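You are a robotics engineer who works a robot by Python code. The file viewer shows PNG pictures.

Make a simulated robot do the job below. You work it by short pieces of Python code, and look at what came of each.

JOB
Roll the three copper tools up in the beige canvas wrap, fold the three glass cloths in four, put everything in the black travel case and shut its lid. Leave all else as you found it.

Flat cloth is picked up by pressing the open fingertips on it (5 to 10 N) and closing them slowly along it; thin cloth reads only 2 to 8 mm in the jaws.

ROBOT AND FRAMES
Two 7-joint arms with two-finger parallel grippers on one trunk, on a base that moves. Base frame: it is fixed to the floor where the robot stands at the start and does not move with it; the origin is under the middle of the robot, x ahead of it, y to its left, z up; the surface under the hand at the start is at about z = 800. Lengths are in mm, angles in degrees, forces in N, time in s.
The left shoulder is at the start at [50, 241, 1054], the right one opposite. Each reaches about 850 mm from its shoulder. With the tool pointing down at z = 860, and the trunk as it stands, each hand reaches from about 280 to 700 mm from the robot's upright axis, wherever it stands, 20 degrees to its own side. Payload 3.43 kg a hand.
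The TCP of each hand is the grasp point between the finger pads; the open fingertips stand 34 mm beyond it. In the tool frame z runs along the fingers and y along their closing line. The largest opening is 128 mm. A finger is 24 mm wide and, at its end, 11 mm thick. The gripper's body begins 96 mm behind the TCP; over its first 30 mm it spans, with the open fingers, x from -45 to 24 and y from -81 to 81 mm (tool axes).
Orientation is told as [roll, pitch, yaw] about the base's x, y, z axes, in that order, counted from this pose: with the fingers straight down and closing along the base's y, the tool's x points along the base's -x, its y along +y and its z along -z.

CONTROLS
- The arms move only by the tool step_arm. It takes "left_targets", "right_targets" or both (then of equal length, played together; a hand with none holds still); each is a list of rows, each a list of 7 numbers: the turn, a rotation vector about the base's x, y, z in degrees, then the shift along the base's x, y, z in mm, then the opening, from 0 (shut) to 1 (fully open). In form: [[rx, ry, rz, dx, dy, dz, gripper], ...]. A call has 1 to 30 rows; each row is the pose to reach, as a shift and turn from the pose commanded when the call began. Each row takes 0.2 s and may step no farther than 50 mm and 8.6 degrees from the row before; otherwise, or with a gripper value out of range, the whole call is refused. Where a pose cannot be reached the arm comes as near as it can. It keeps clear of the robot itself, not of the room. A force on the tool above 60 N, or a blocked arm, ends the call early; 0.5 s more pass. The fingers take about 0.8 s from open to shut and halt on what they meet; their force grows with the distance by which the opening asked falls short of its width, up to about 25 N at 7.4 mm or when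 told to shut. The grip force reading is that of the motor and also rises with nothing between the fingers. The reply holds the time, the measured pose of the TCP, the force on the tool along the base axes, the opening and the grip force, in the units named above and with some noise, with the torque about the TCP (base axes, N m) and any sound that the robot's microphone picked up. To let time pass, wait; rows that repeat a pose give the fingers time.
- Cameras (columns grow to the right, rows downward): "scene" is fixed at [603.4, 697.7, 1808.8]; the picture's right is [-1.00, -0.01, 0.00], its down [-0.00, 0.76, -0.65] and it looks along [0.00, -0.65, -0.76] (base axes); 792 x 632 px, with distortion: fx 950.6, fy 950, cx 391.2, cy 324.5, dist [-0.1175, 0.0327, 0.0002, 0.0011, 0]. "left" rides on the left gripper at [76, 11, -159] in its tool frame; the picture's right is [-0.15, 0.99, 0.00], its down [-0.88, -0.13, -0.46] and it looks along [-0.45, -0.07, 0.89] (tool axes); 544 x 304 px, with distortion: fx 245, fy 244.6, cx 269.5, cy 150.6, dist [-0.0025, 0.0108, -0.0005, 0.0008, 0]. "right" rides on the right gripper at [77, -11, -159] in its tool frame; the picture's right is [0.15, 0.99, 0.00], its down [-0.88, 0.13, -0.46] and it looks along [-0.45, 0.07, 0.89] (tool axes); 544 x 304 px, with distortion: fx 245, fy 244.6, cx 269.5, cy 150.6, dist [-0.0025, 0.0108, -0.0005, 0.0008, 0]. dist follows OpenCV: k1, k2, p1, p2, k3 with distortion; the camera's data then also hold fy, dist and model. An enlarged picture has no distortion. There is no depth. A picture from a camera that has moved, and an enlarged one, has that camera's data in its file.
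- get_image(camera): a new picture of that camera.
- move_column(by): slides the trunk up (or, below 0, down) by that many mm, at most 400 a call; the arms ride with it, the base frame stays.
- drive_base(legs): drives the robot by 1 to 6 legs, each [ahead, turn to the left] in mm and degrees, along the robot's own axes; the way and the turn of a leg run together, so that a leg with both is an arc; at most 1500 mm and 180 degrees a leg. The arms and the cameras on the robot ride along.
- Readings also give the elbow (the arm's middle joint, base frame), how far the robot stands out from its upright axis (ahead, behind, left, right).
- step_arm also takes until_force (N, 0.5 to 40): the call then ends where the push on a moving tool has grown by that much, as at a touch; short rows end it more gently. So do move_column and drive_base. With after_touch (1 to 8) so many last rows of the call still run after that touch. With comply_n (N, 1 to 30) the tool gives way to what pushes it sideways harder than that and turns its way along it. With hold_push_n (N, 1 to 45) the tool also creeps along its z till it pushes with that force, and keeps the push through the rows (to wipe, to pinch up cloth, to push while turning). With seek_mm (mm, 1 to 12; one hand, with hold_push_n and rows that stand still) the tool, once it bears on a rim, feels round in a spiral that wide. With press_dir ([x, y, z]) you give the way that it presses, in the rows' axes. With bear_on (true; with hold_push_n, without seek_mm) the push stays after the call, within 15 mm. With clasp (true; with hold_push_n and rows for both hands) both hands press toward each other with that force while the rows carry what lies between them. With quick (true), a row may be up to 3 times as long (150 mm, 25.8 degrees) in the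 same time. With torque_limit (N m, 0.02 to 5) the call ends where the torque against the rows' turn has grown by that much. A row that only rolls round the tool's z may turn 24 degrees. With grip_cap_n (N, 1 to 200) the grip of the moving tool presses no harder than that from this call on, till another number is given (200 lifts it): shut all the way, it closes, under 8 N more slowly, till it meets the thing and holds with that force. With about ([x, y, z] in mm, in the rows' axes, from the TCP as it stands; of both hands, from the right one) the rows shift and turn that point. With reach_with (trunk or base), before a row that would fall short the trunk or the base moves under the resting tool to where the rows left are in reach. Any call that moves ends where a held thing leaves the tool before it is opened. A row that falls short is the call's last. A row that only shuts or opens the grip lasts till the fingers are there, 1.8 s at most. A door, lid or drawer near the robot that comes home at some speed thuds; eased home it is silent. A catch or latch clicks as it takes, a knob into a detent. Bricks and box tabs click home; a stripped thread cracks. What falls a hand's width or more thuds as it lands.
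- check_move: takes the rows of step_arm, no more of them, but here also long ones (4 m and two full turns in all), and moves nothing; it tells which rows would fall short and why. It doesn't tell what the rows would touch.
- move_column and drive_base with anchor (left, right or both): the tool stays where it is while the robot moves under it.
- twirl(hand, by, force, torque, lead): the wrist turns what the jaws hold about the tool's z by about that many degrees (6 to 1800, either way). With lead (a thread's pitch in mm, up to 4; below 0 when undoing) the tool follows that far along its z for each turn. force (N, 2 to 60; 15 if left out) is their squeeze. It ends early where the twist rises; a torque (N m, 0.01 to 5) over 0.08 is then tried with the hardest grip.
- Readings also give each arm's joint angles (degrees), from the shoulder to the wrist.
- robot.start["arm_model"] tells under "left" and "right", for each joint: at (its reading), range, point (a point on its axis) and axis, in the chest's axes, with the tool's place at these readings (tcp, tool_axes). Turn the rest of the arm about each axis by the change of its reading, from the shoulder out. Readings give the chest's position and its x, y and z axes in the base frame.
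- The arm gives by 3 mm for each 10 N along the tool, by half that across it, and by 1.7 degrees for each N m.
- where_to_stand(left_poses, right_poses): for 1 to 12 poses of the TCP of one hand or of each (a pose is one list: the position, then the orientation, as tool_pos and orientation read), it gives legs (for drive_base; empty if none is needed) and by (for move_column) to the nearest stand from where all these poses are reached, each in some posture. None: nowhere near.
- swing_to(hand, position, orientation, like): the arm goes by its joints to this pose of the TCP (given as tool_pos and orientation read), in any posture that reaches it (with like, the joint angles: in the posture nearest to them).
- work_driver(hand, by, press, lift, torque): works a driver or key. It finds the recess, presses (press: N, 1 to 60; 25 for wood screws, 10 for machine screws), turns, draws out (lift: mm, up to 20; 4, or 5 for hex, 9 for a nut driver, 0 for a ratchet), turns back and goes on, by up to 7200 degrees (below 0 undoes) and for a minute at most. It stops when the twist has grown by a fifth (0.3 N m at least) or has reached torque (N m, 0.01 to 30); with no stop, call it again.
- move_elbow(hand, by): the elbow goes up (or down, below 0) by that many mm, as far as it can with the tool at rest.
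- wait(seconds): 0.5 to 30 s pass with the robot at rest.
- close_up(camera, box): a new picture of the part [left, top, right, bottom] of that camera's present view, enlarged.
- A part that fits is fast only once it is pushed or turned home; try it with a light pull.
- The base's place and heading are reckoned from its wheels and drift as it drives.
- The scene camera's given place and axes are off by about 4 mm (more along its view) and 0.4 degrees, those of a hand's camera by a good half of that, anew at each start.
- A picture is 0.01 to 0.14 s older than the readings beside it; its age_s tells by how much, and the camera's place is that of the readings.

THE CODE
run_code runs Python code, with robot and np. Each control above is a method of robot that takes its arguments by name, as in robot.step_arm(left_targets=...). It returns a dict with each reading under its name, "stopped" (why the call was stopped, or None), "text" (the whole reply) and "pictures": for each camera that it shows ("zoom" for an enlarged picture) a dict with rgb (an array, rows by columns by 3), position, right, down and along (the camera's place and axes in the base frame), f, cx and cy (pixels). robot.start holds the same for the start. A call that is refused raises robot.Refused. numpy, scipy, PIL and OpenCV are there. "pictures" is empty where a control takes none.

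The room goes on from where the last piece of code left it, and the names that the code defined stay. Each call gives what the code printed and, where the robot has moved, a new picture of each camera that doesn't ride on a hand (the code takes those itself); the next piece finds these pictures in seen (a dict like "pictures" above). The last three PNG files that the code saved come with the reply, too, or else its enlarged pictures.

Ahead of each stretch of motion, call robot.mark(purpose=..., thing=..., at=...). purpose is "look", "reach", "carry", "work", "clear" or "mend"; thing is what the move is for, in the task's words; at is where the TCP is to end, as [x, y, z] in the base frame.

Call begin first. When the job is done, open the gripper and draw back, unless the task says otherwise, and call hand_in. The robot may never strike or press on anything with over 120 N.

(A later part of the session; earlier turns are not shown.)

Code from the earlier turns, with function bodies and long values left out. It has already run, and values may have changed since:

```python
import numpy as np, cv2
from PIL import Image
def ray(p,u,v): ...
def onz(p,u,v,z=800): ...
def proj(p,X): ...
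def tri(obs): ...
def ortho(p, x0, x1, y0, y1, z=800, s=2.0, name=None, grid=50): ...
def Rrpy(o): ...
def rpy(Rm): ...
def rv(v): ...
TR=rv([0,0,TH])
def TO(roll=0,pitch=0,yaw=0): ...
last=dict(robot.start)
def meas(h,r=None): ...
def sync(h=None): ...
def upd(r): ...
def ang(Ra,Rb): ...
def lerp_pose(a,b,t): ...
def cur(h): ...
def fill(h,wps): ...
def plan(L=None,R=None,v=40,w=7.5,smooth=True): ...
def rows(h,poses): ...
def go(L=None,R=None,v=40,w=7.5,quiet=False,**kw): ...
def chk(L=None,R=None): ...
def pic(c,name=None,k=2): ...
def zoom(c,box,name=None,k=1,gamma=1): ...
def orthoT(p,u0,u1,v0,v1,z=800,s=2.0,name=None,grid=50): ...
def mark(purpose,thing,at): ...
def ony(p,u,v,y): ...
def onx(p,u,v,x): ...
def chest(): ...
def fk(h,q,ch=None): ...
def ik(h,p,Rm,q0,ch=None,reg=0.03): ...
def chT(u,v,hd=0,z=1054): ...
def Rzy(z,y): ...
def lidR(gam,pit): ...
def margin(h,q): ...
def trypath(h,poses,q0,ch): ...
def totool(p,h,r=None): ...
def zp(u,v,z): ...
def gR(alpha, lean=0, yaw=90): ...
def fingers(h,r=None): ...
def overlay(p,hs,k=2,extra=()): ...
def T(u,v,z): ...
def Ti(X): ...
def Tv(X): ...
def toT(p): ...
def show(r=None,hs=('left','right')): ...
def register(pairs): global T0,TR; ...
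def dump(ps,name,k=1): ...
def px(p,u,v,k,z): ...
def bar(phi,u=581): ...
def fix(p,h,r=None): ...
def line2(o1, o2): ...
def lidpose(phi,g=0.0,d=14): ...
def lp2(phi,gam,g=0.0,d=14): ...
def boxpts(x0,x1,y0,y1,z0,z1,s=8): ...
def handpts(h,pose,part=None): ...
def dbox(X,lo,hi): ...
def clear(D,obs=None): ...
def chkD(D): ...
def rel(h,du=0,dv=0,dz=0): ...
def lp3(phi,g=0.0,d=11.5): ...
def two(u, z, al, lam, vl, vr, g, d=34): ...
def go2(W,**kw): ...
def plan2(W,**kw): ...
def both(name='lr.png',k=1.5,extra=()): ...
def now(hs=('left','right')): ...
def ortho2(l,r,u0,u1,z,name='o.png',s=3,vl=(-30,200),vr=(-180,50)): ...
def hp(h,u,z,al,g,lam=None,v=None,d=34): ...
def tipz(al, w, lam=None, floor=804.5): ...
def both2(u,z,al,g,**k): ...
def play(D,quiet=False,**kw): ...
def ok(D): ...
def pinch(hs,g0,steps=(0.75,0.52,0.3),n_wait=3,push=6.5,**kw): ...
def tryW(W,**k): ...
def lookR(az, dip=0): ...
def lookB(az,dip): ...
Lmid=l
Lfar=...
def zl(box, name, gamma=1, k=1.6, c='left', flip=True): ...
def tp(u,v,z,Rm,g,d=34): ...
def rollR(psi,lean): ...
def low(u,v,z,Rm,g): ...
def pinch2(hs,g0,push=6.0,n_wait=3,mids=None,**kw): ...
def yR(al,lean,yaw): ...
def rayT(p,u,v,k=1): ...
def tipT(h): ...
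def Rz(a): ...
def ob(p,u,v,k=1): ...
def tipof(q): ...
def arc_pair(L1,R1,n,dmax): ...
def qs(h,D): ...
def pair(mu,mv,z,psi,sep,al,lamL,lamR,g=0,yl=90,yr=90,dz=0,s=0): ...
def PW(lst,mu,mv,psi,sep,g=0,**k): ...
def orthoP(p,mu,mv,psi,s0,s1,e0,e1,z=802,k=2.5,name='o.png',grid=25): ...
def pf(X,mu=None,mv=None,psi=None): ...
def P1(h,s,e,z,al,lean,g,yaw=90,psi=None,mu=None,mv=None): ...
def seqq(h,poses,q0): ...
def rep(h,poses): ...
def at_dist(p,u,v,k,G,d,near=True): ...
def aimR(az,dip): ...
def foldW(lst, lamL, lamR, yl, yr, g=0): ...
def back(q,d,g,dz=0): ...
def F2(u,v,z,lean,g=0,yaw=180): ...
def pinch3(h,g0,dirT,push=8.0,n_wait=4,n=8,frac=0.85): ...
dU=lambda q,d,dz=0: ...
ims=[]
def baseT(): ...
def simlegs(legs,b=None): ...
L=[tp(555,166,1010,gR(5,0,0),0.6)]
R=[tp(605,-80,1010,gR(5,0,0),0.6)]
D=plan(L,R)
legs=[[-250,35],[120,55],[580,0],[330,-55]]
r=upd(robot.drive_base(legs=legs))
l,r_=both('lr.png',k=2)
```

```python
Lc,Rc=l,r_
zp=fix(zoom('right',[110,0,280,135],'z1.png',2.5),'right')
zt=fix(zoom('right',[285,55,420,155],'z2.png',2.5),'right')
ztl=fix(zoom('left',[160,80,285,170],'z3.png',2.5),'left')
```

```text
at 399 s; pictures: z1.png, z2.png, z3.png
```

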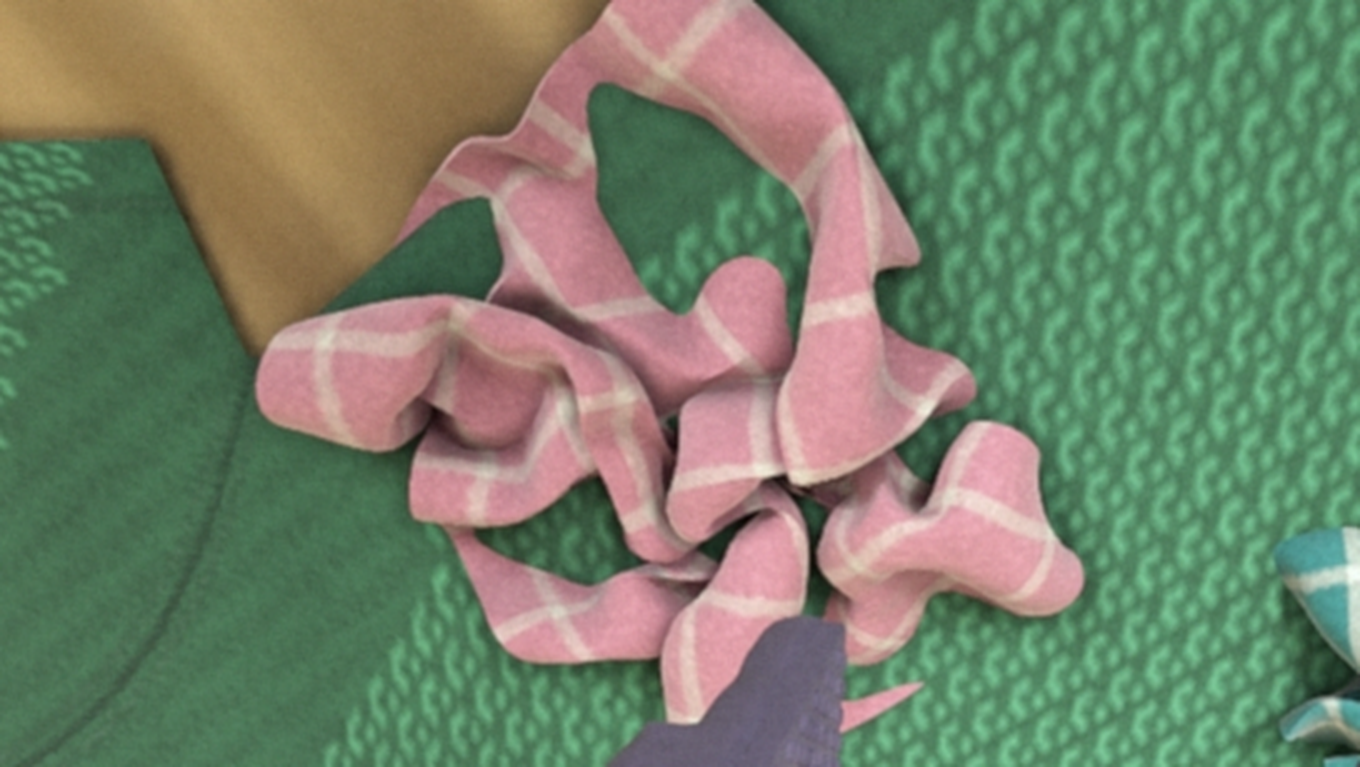

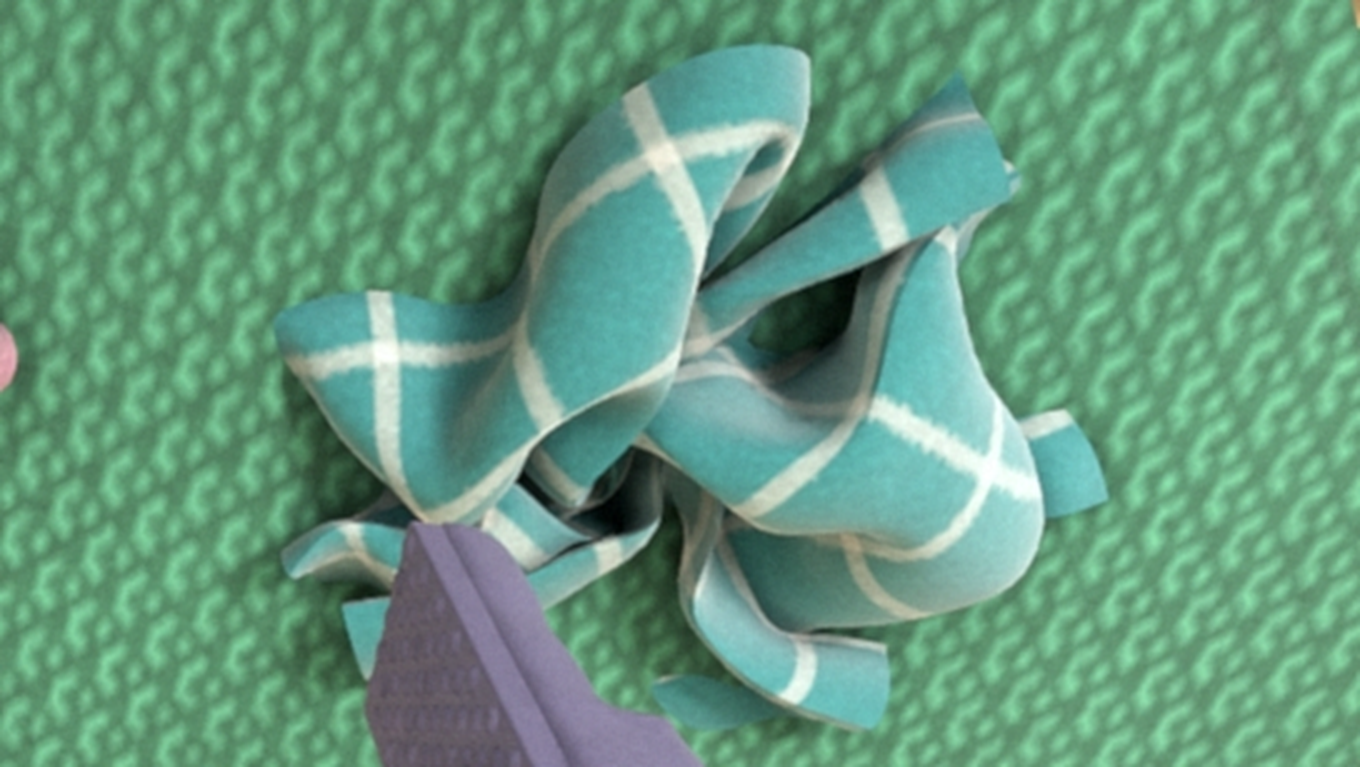

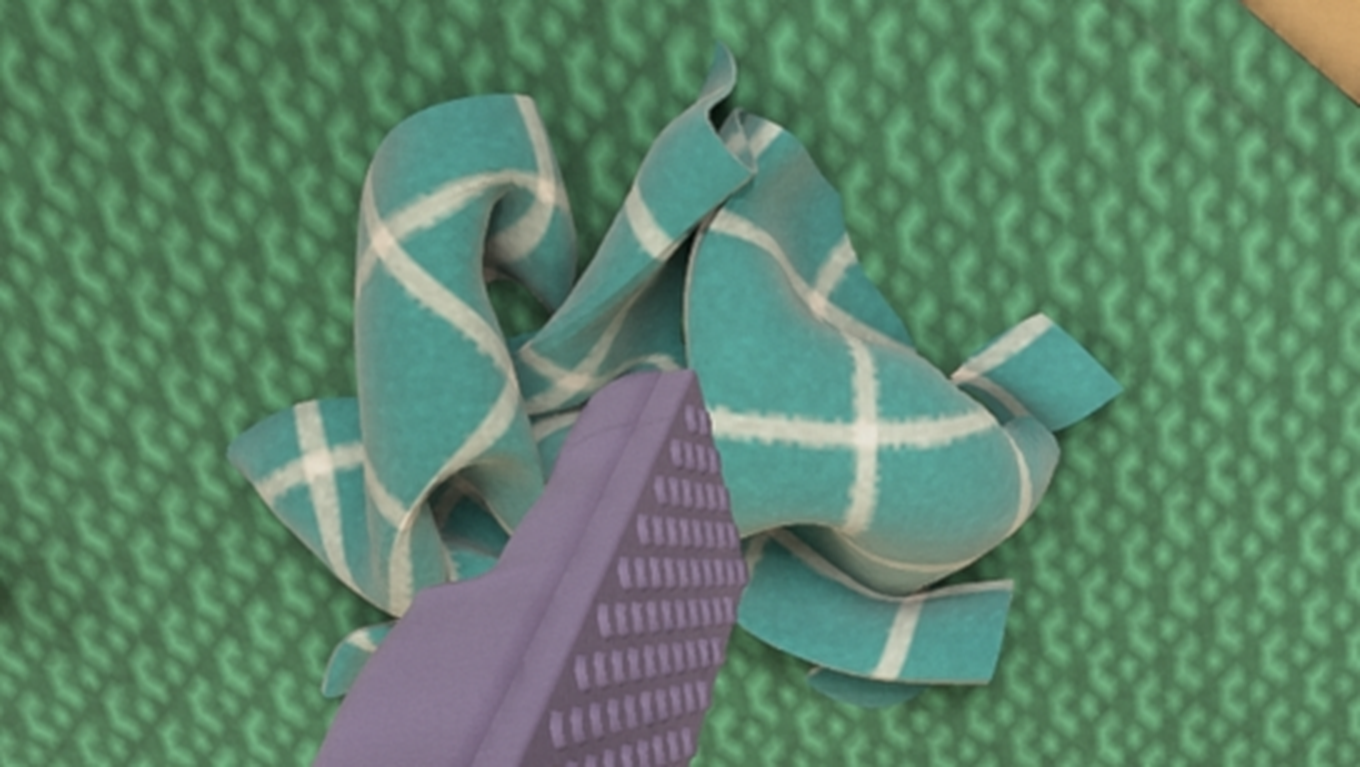

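```python
k=2.5
P={'a':((958,72),(720,40)),'b':((1010,200),(752,175)),'c':((1105,498),(1122,390)),'c2':((1065,411),(1043,314)),'d1':((886,646),(1012,582)),'d2':((875,728),(990,683)),'dx':((805,642),(912,597)),'dy':((790,700),(885,677)),'e':((275,325),(228,452)),'ex':((383,355),(318,465)),'x1':((988,468),(862,433)),'x2':((660,155),(380,240)),'x3':((868,402),(700,420))}
for n,(a,b) in P.items():
    X,e=tri([ob(zt,*a,k),ob(ztl,*b,k)]); print(n,X.round(),e)
zpl=fix(zoom('left',[0,70,160,200],'z1.png',2.5),'left')
orthoT(Rc,220,800,1000,1500,810,2,'/tmp/o1.png',50); orthoT(Lc,220,800,1000,1500,810,2,'/tmp/o2.png',50)
dump([np.array(Image.open('/tmp/o2.png')),np.array(Image.open('/tmp/o1.png'))],'o.png')
```

```text
a [ 302. 1275.  807.] [0.2, 0.2]
b [ 309. 1292.  835.] [0.0, 0.0]
c [ 306. 1379.  814.] [0.2, 0.2]
c2 [ 306. 1358.  808.] [0.3, 0.3]
d1 [ 358. 1393.  809.] [0.5, 0.5]
d2 [ 370. 1398.  830.] [0.2, 0.2]
dx [ 374. 1378.  813.] [1.3, 1.3]
dy [ 384. 1380.  830.] [0.5, 0.5]
e [ 442. 1248.  807.] [1.0, 1.0]
ex [ 425. 1263.  817.] [0.3, 0.3]
x1 [ 332. 1336.  848.] [0.2, 0.2]
x2 [ 362. 1247.  838.] [0.0, 0.0]
x3 [ 348. 1310.  849.] [0.8, 0.8]
at 399 s; pictures: o1.png, o2.png, o.png
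```

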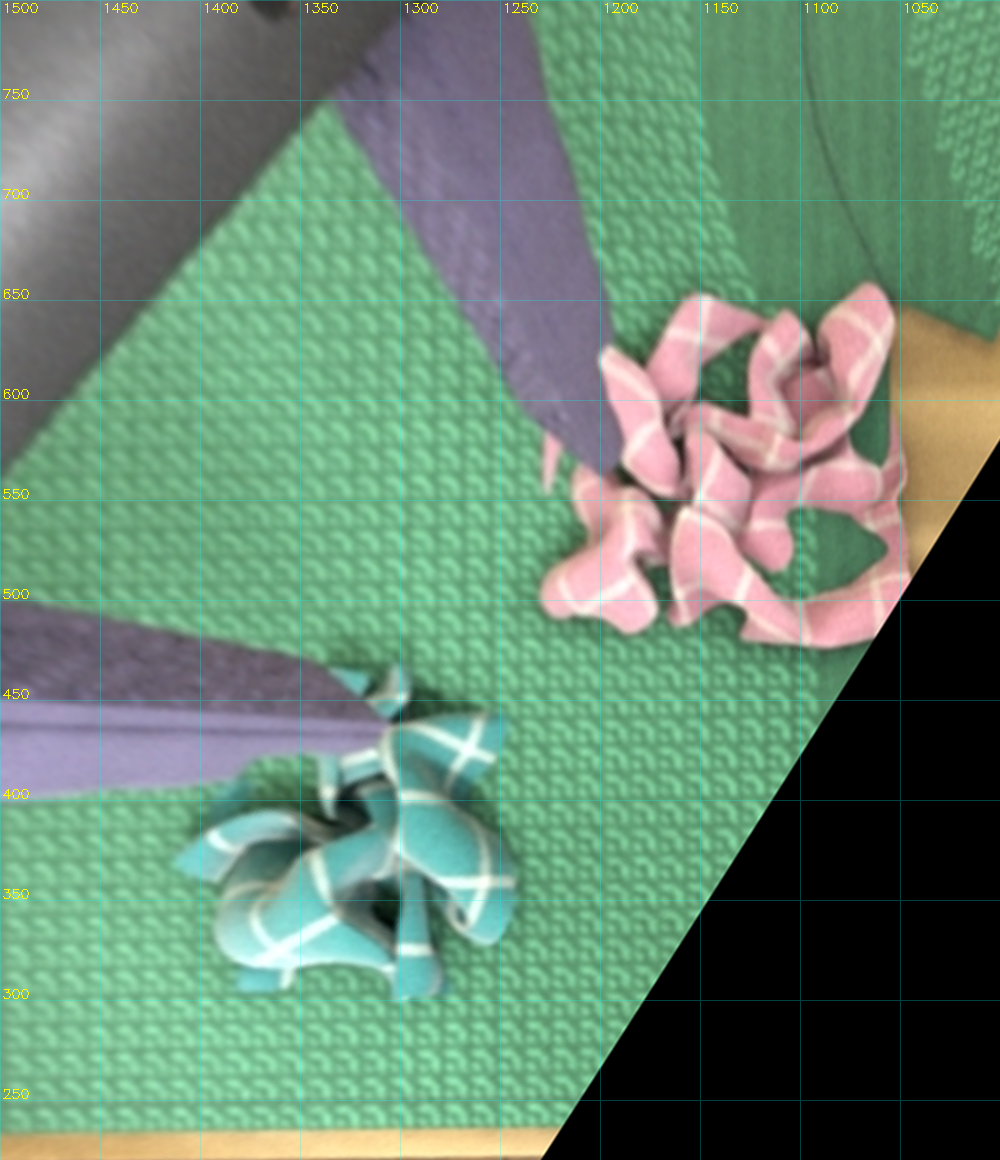

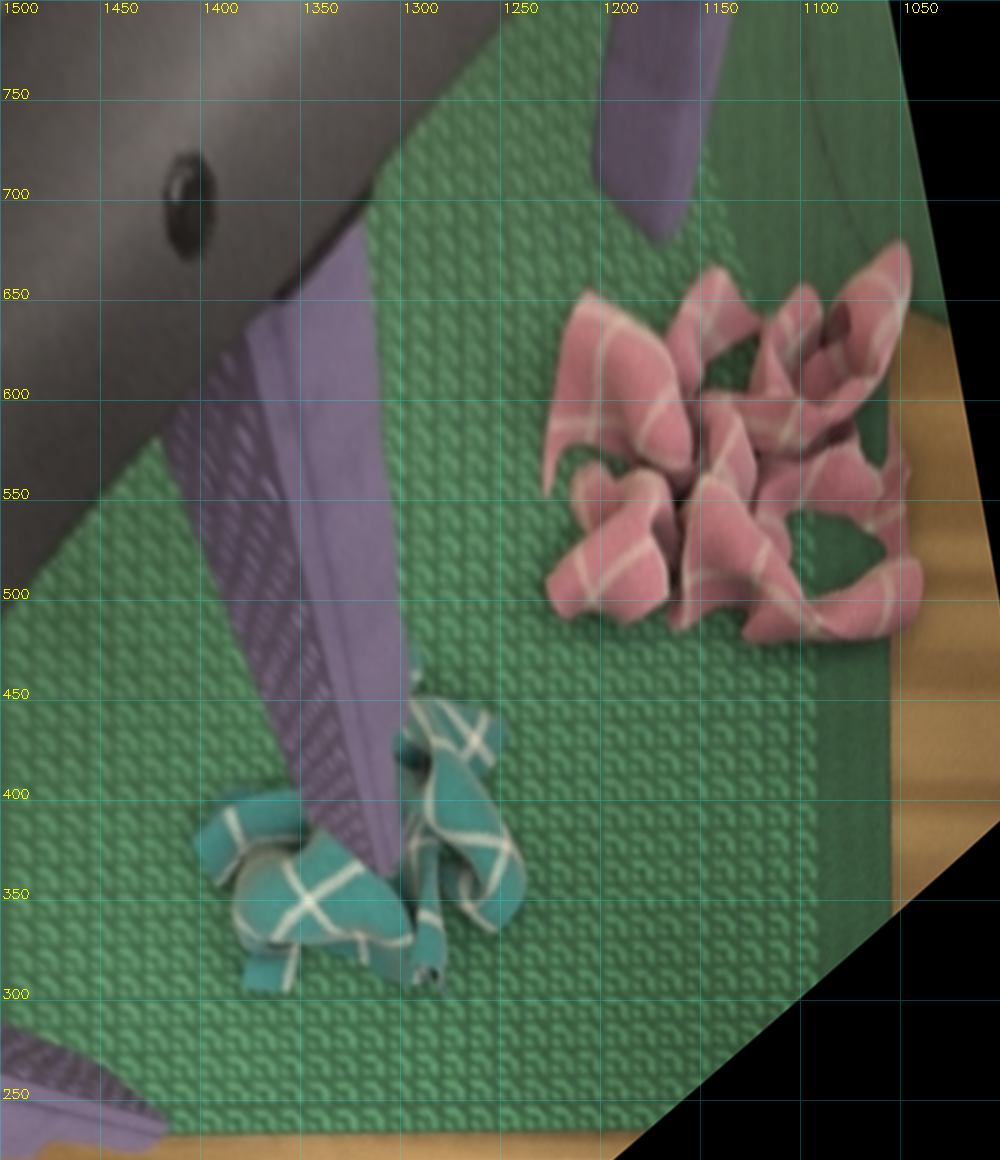

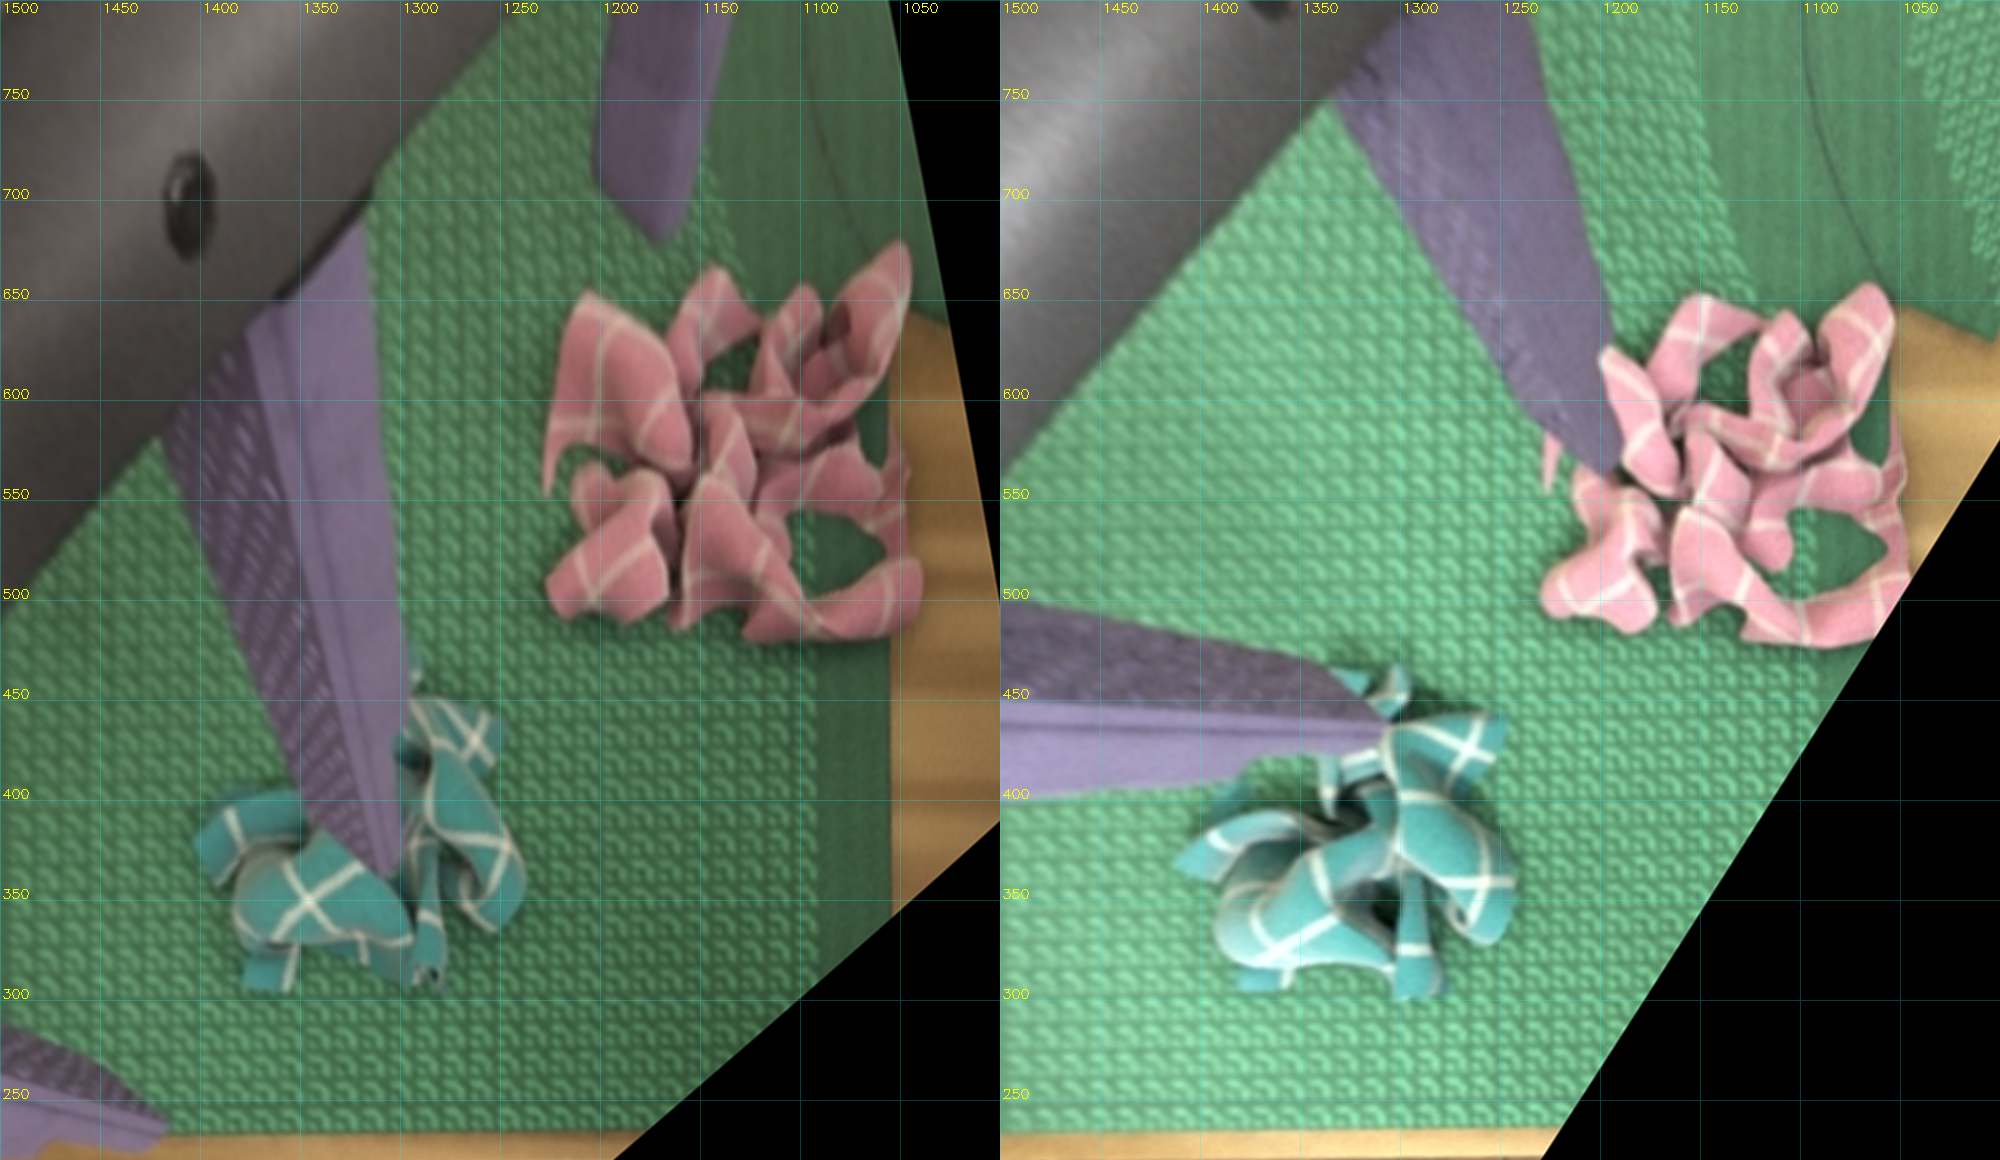

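```python
dump([zpl,zp],'a.png',2)
```

```text
at 399 s; pictures: none, as the robot has not moved
```

View /workdir/runs/start0/a.png

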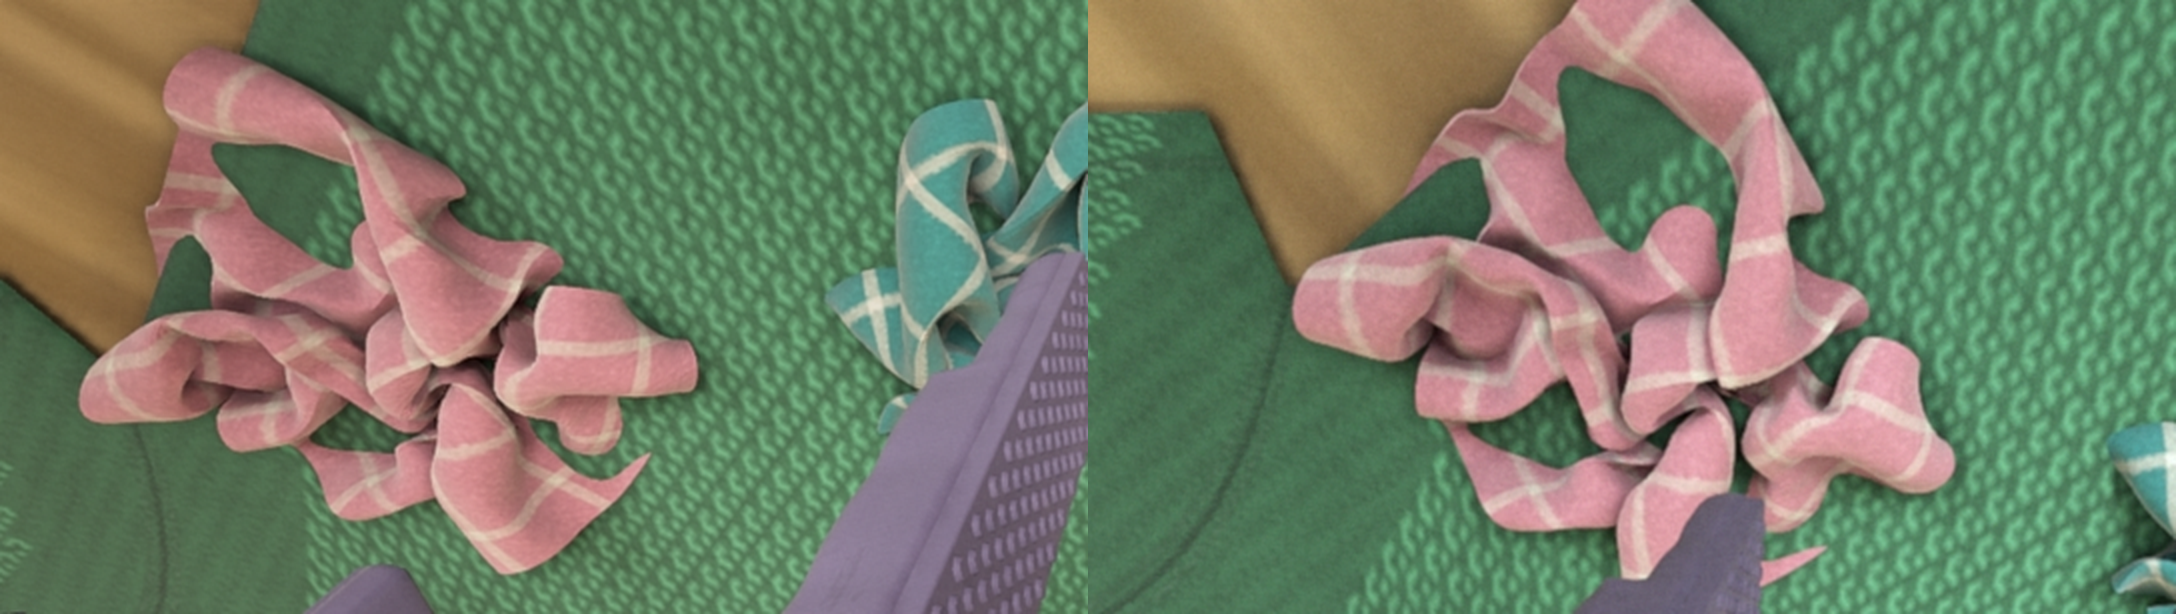

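```python
P={'R1a':((440,461),(1655,478)),'R1b':((503,437),(1730,488)),'R1end':((507,543),(1640,572)),'R2':((112,372),(1347,277)),'R3':((643,350),(1930,430)),'R3b':((540,346),(1850,395)),'R4':((415,235),(1785,245)),'R4b':((222,118),(1620,60)),'R4c':((440,362),(1725,383))}
for n,(a,b) in P.items():
    X,e=tri([ob(zpl,*a,2),ob(zp,b[0]-1088,b[1],2)]); print(n,X.round(),e)
d2=np.array([370,1398,830.]); dy=np.array([384,1380,830.]); e_=(dy-d2)/np.linalg.norm(dy-d2); print(e_,np.degrees(np.arctan2(e_[1],e_[0])))
hd=38
for al in (0,5,10):
    Rm=Rz(hd)@gR(al,30,90)
    tl=d2+e_*20+np.array([-0.79,-0.61,0])*5; tl[2]=815
    q=tp(*tl,Rm,0.2); D=plan(L=[back(q,70,0.2),q]); print(al,ok(D)); qs('left',D)
```

```text
R1a [ 578. 1169.  836.] [1.8, 1.8]
R1b [ 559. 1184.  832.] [0.9, 0.9]
R1end [ 617. 1199.  822.] [4.8, 4.8]
R2 [ 614. 1066.  837.] [0.6, 0.6]
R3 [ 490. 1206.  827.] [0.7, 0.7]
R3b [ 503. 1179.  838.] [0.3, 0.3]
R4 [ 493. 1130.  833.] [1.1, 1.1]
R4b [ 506. 1062.  817.] [2.5, 2.5]
R4c [ 536. 1154.  835.] [0.1, 0.1]
[ 0.6 -0.8  0. ] -52.1250163489018
0 True
left 0.0 13.8 [ 91.  15. -94.  41. -57.  81. -77.] [  26. 1353. 1058.]
5 True
left 0.0 14.2 [ 91.  21. -95.  52. -59.  73. -75.] [  -2. 1367. 1060.]
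10 True
left 0.0 14.6 [ 91.  25. -95.  61. -62.  67. -73.] [ -25. 1376. 1060.]
at 399 s; pictures: scene
```

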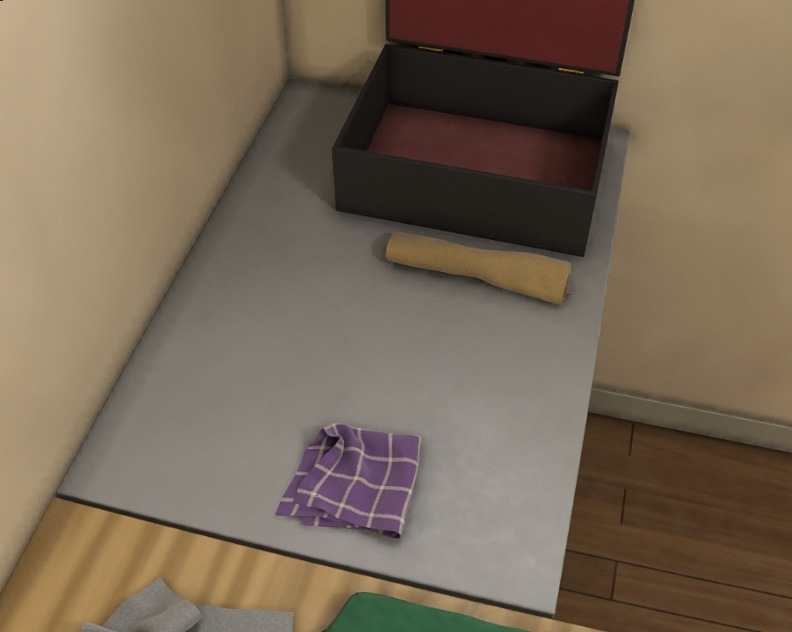

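```python
RmL=Rz(38)@gR(-6,30,90); tl=d2+e_*20+np.array([-0.79,-0.61,0])*6; tl[2]=815
qL=tp(*tl,RmL,0.2)
RmR=Rz(35)@gR(8,0,0); qR=tp(603,1190,814,RmR,0.3)
D=plan(L=[back(qL,70,0.2),qL],R=[back(qR,70,0.3),qR]); print(ok(D)); 
D=plan(L=[back(qL,70,0.2)],R=[back(qR,70,0.3)],v=30)
if ok(D):
    mark('reach','teal and pink glass cloths',qL[0])
    r=play(D)
    l,r_=both('lr.png',k=2,extra=[T(*d2),T(*dy),T(*tl),T(603,1190,814)])
    zl2=fix(zoom('left',[200,30,350,150],'z1.png',2),'left'); zr2=fix(zoom('right',[200,30,350,150],'z2.png',2),'right')
```

```text
left hand would fall short: row 12, 13 (row 12: the arm is stretched; short by 18.0 mm and 7.0 degrees; another posture of the arm reaches the last pose; with reach_with the robot looks for a place from which the rows are in reach)
False
left hand would fall short: row 12 (row 12: the arm is stretched; short by 18.0 mm and 7.0 degrees; no clear posture reaches the last pose from here; it does with the base 100.0 mm ahead and 0.0 to the left; it does with the tool turned by [6.0, -12.0, 7.0] degrees about the base axes; with reach_with the robot looks for a place from which the rows are in reach)
at 399 s; pictures: scene
```

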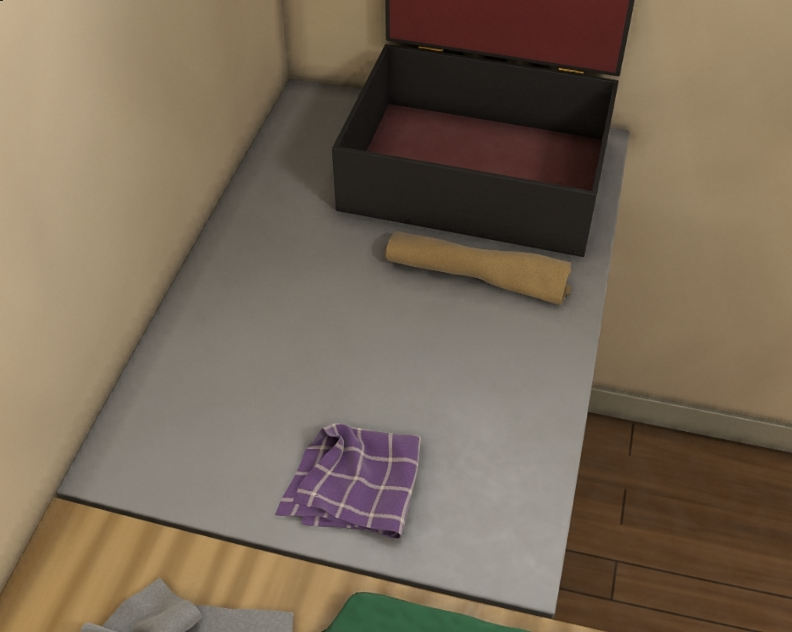

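View /workdir/runs/start0/lr.png

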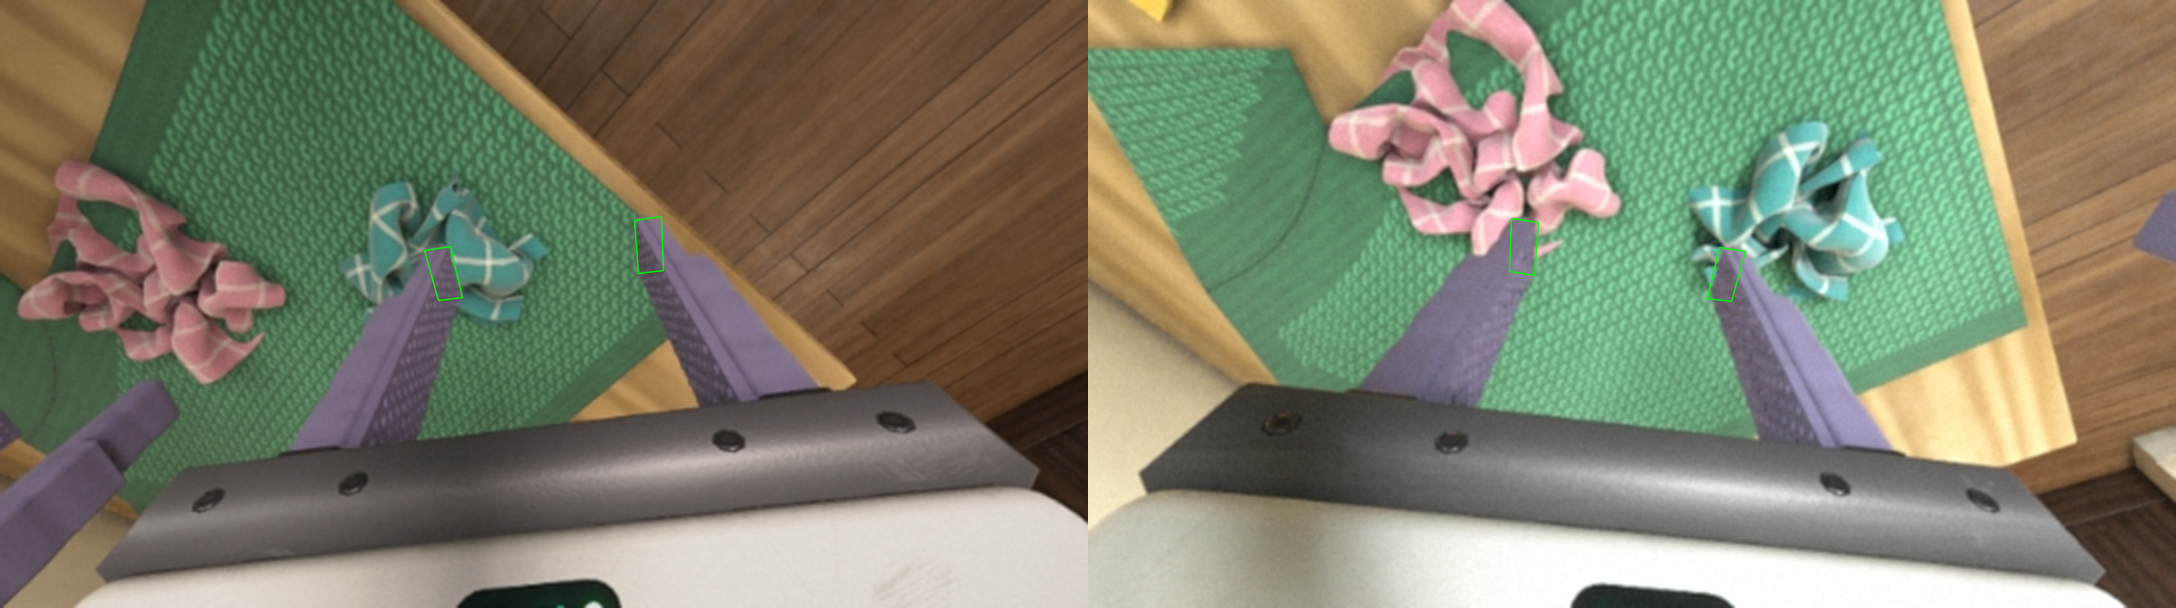

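```python
RmL=Rz(38)@gR(1,30,90); qL=tp(*tl,RmL,0.2)
D=plan(L=[back(qL,60,0.2),qL],R=[back(qR,60,0.3),qR]); print(ok(D)); 
D=plan(L=[back(qL,60,0.2)],R=[back(qR,60,0.3)],v=30)
if ok(D):
    mark('reach','teal and pink glass cloths',qL[0])
    r=play(D)
    l,r_=both('lr.png',k=2,extra=[T(*d2),T(*dy),T(*tl),T(603,1190,814)])
    zl2=fix(zoom('left',[200,30,350,150],'z1.png',2),'left'); zr2=fix(zoom('right',[200,30,350,150],'z2.png',2),'right')
```

```text
True
t 402.4 stopped: None
  left T [ 347.6 1414.7  896. ] z [ 32. -38. -87.] y [-79. -61.  -2.] F [-0.1 -1.1  0.7] w 25.8 gf 0.1 q [95, 18, -91, 42, -58, 86, -78] elb [  10. 1360. 1080.]
  right T [ 592.5 1182.6  906.4] z [ 12.   8. -99.] y [-57.  82.  -0.] F [-1.7  1.5 -0.9] w 38.2 gf 0.2 q [102, 32, -95, 68, -87, 90, -130] elb [ 518.  869. 1110.]
   > stops so far: 1
at 402 s; pictures: scene, z1.png, z2.png
```

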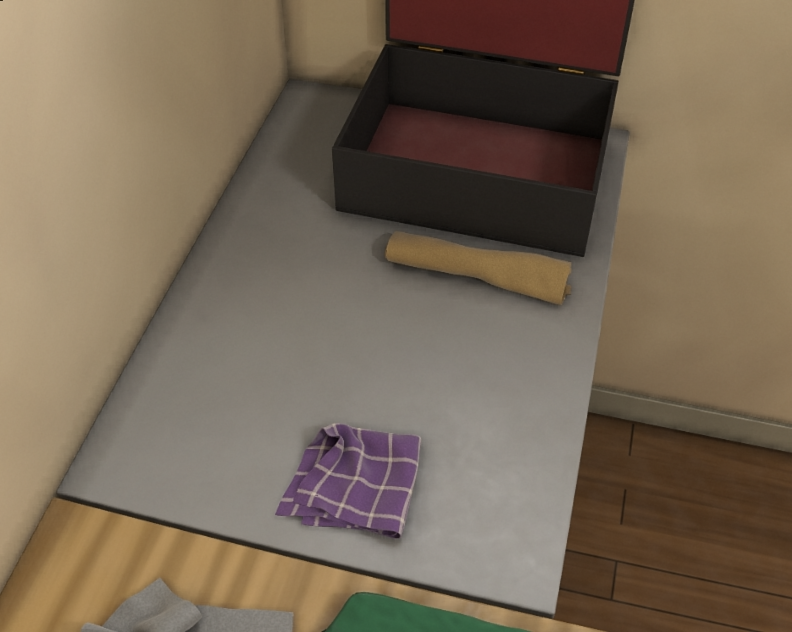

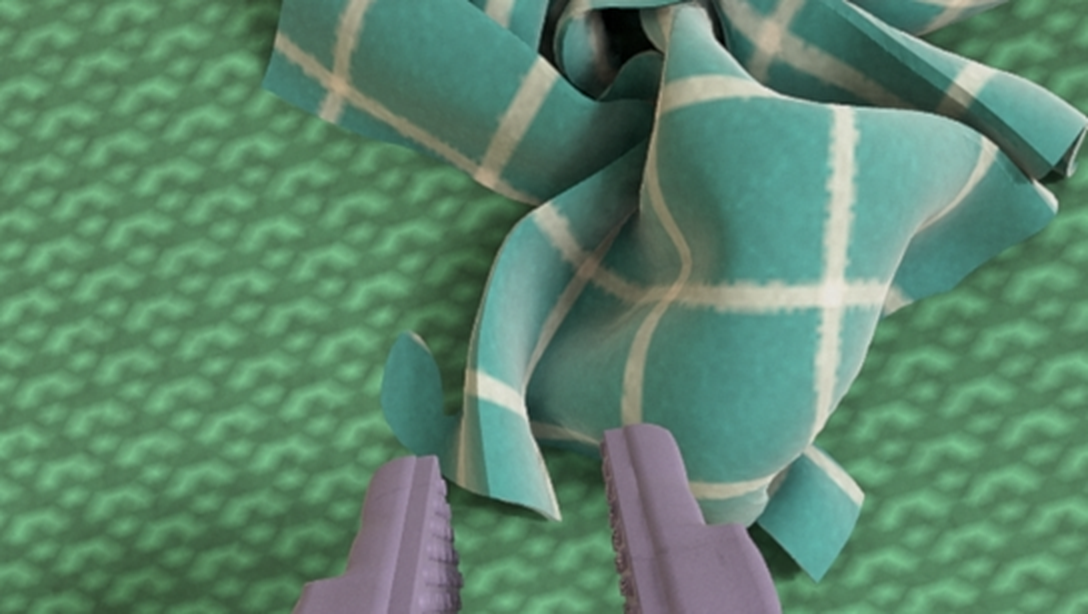

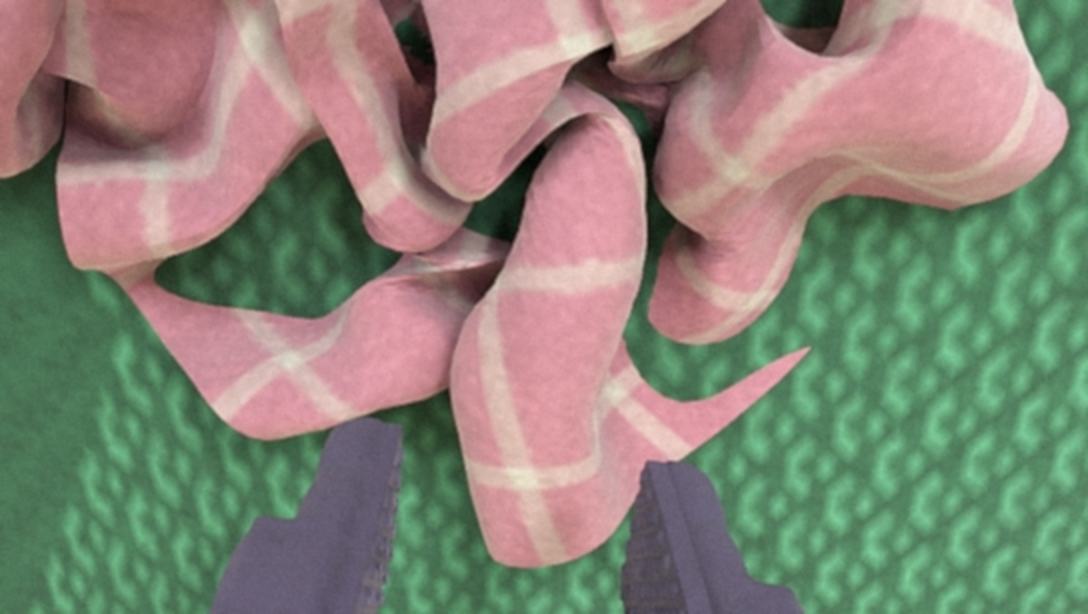

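View /workdir/runs/start0/lr.png

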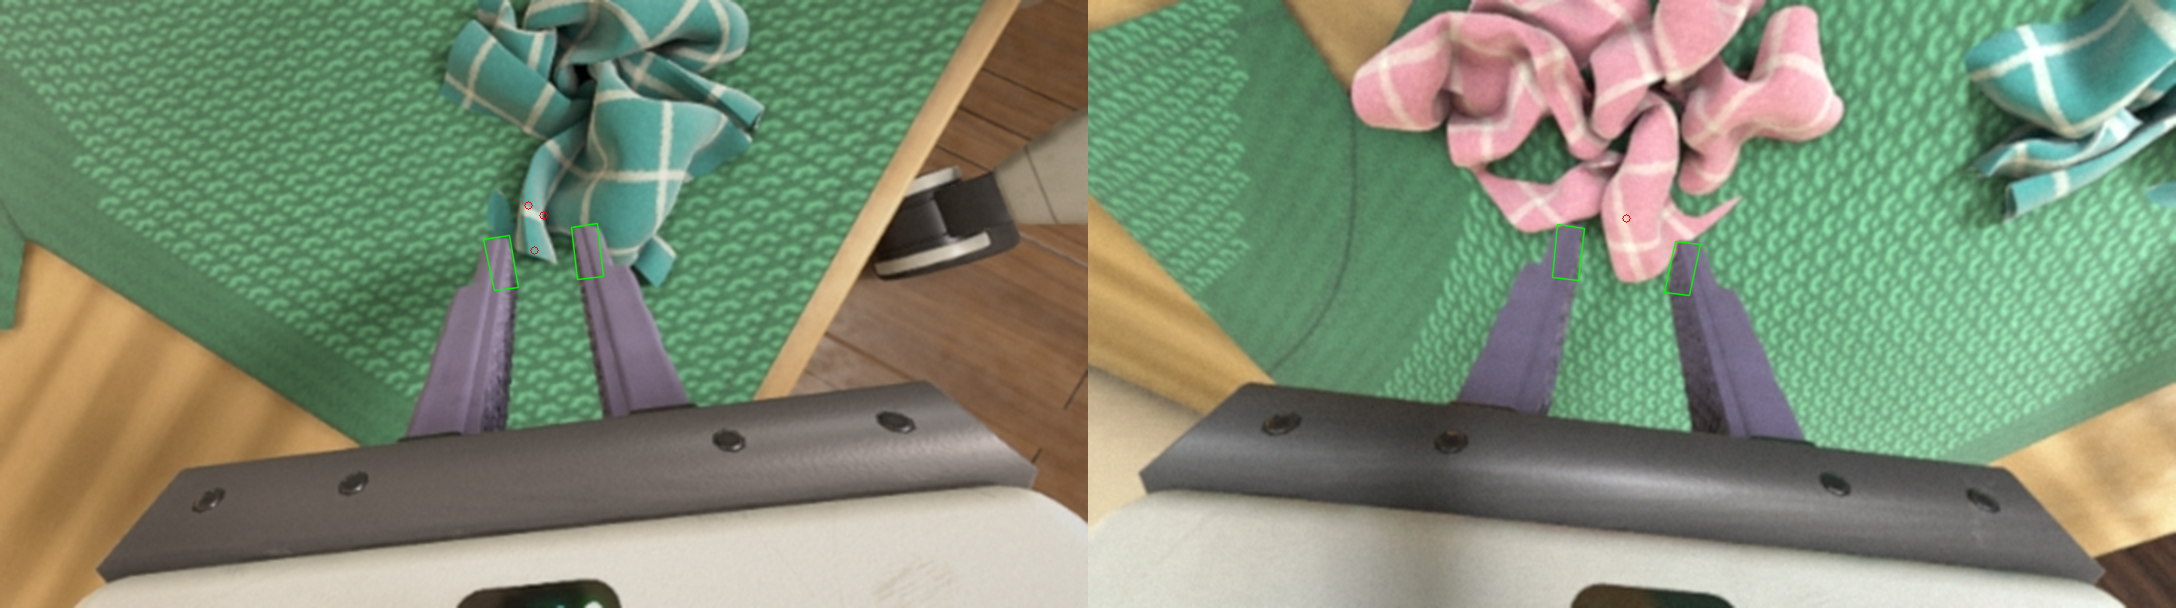

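```python
qL=tp(*(tl+np.array([0.79,0.61,0])*3+np.array([0,0,1])),RmL,0.2)
G=lambda q,g:(q[0],q[1],g)
D=plan(L=[qL,qL]+[G(qL,g) for g in (0.1,0,0,0)],R=[qR,qR]+[G(qR,g) for g in (0.15,0,0,0)],v=15)
if ok(D):
    r=play(D)
    l,r_=both('lr.png',k=2)
```

```text
t 410.0 stopped: None
  left T [ 369.  1393.8  845.7] z [ 32. -39. -87.] y [-79. -61.  -2.] F [ 1.3 -0.4 -0.5] w 2.9 gf 4.0 q [91, 16, -93, 42, -58, 80, -77] elb [  22. 1354. 1057.]
  right T [ 598.5 1187.   847.7] z [ 12.   8. -99.] y [-57.  82.  -1.] F [-2.   0.1  0.3] w 7.4 gf 16.1 q [96, 32, -96, 68, -90, 84, -130] elb [ 520.  872. 1083.]
   > stops so far: 1
at 410 s; pictures: scene
```

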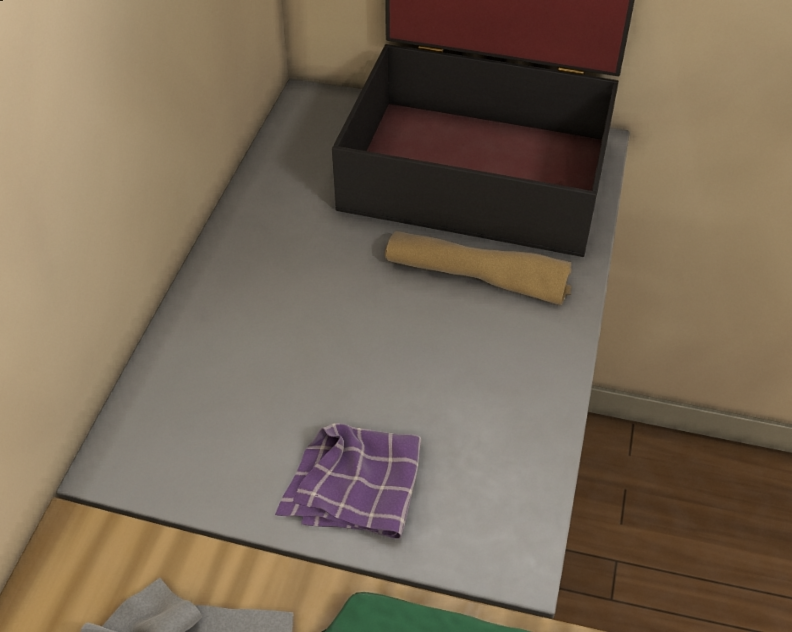

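View /workdir/runs/start0/lr.png

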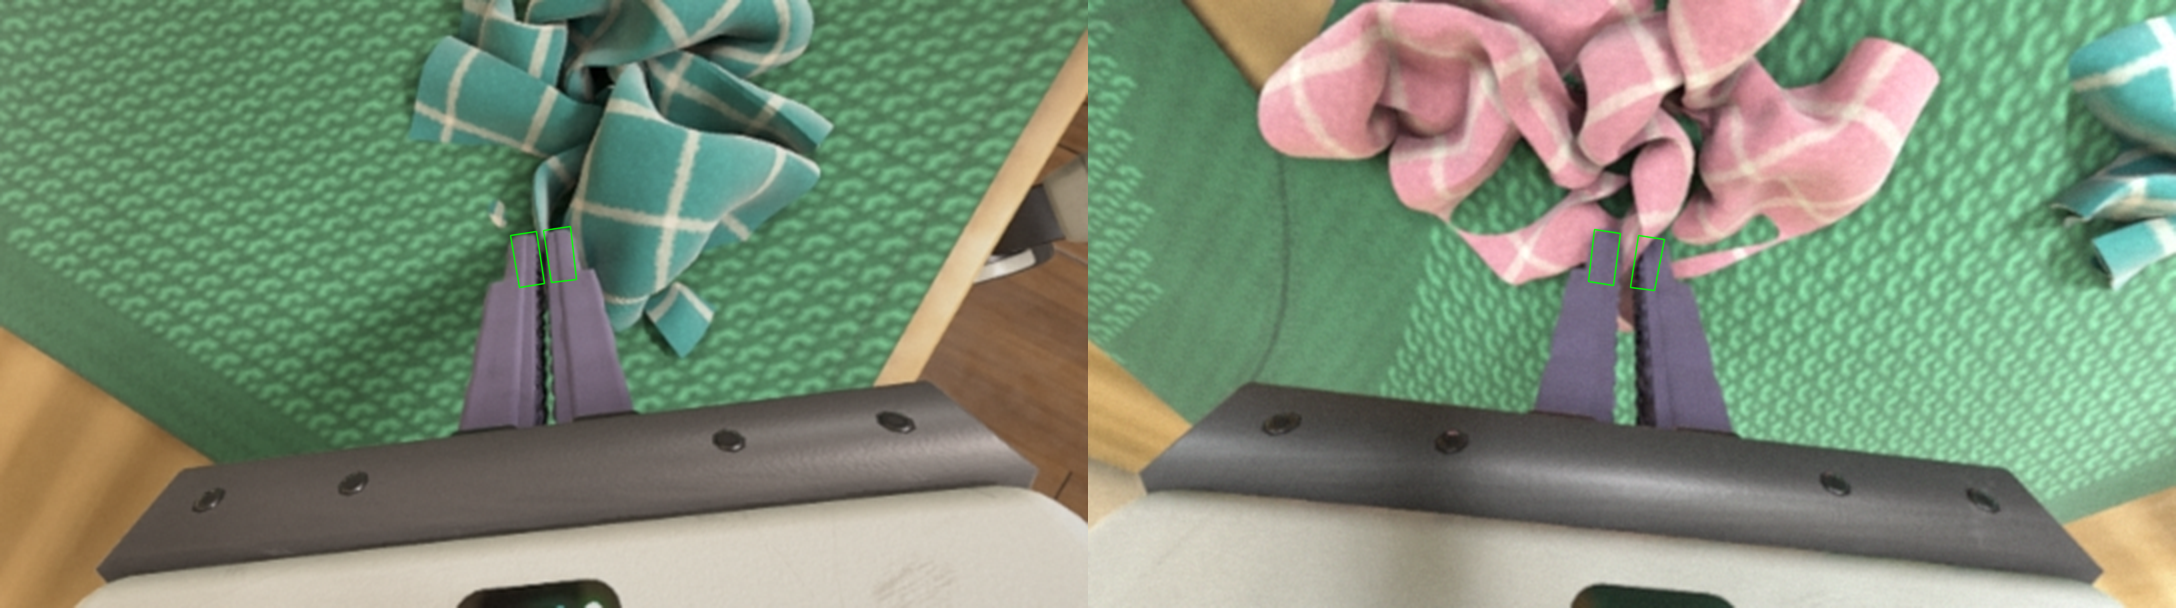

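```python
r=upd(robot.get_image(camera='left')); print({k:r.get(k) for k in ('left_gripper_width','left_grip_force','right_gripper_width','right_grip_force')})
b=baseT(); hd=b[2]
def RB(a,lft,z): 
    X=Rz(hd)@np.array([a,lft,0.]) if False else rv([0,0,hd])@np.array([a,lft,0.]); return (b[0]+X[0],b[1]+X[1],z)
L=[tp(372,1365,900,Rz(38)@gR(5,30,90),0),tp(*RB(520,120,1060),Rz(45)@gR(15,30,90),0),tp(*RB(470,150,1200),Rz(hd)@gR(25,30,90),0)]
R=[tp(590,1175,900,RmR,0),tp(*RB(520,-210,1060),Rz(30)@gR(15,-10,0),0),tp(*RB(470,-170,1215),Rz(hd)@gR(25,-25,-40),0)]
D=plan(L,R,v=[15,30,30]); print(ok(D)); clear(D); qs('left',D); qs('right',D)
```

```text
{'left_gripper_width': None, 'left_grip_force': None, 'right_gripper_width': None, 'right_grip_force': None}
True
19 rows {'hands': (219.9, 5), 'lf-table': (23.7, 0), 'rf-table': (26.7, 0)}
left 0.0 23.2 [132.  46. -81.  83. -57.  92. -45.] [-176. 1348. 1211.]
right 0.0 13.2 [130.  42. -74.  78. -64. 101. -94.] [ 496.  774. 1216.]
at 410 s; pictures: scene
```

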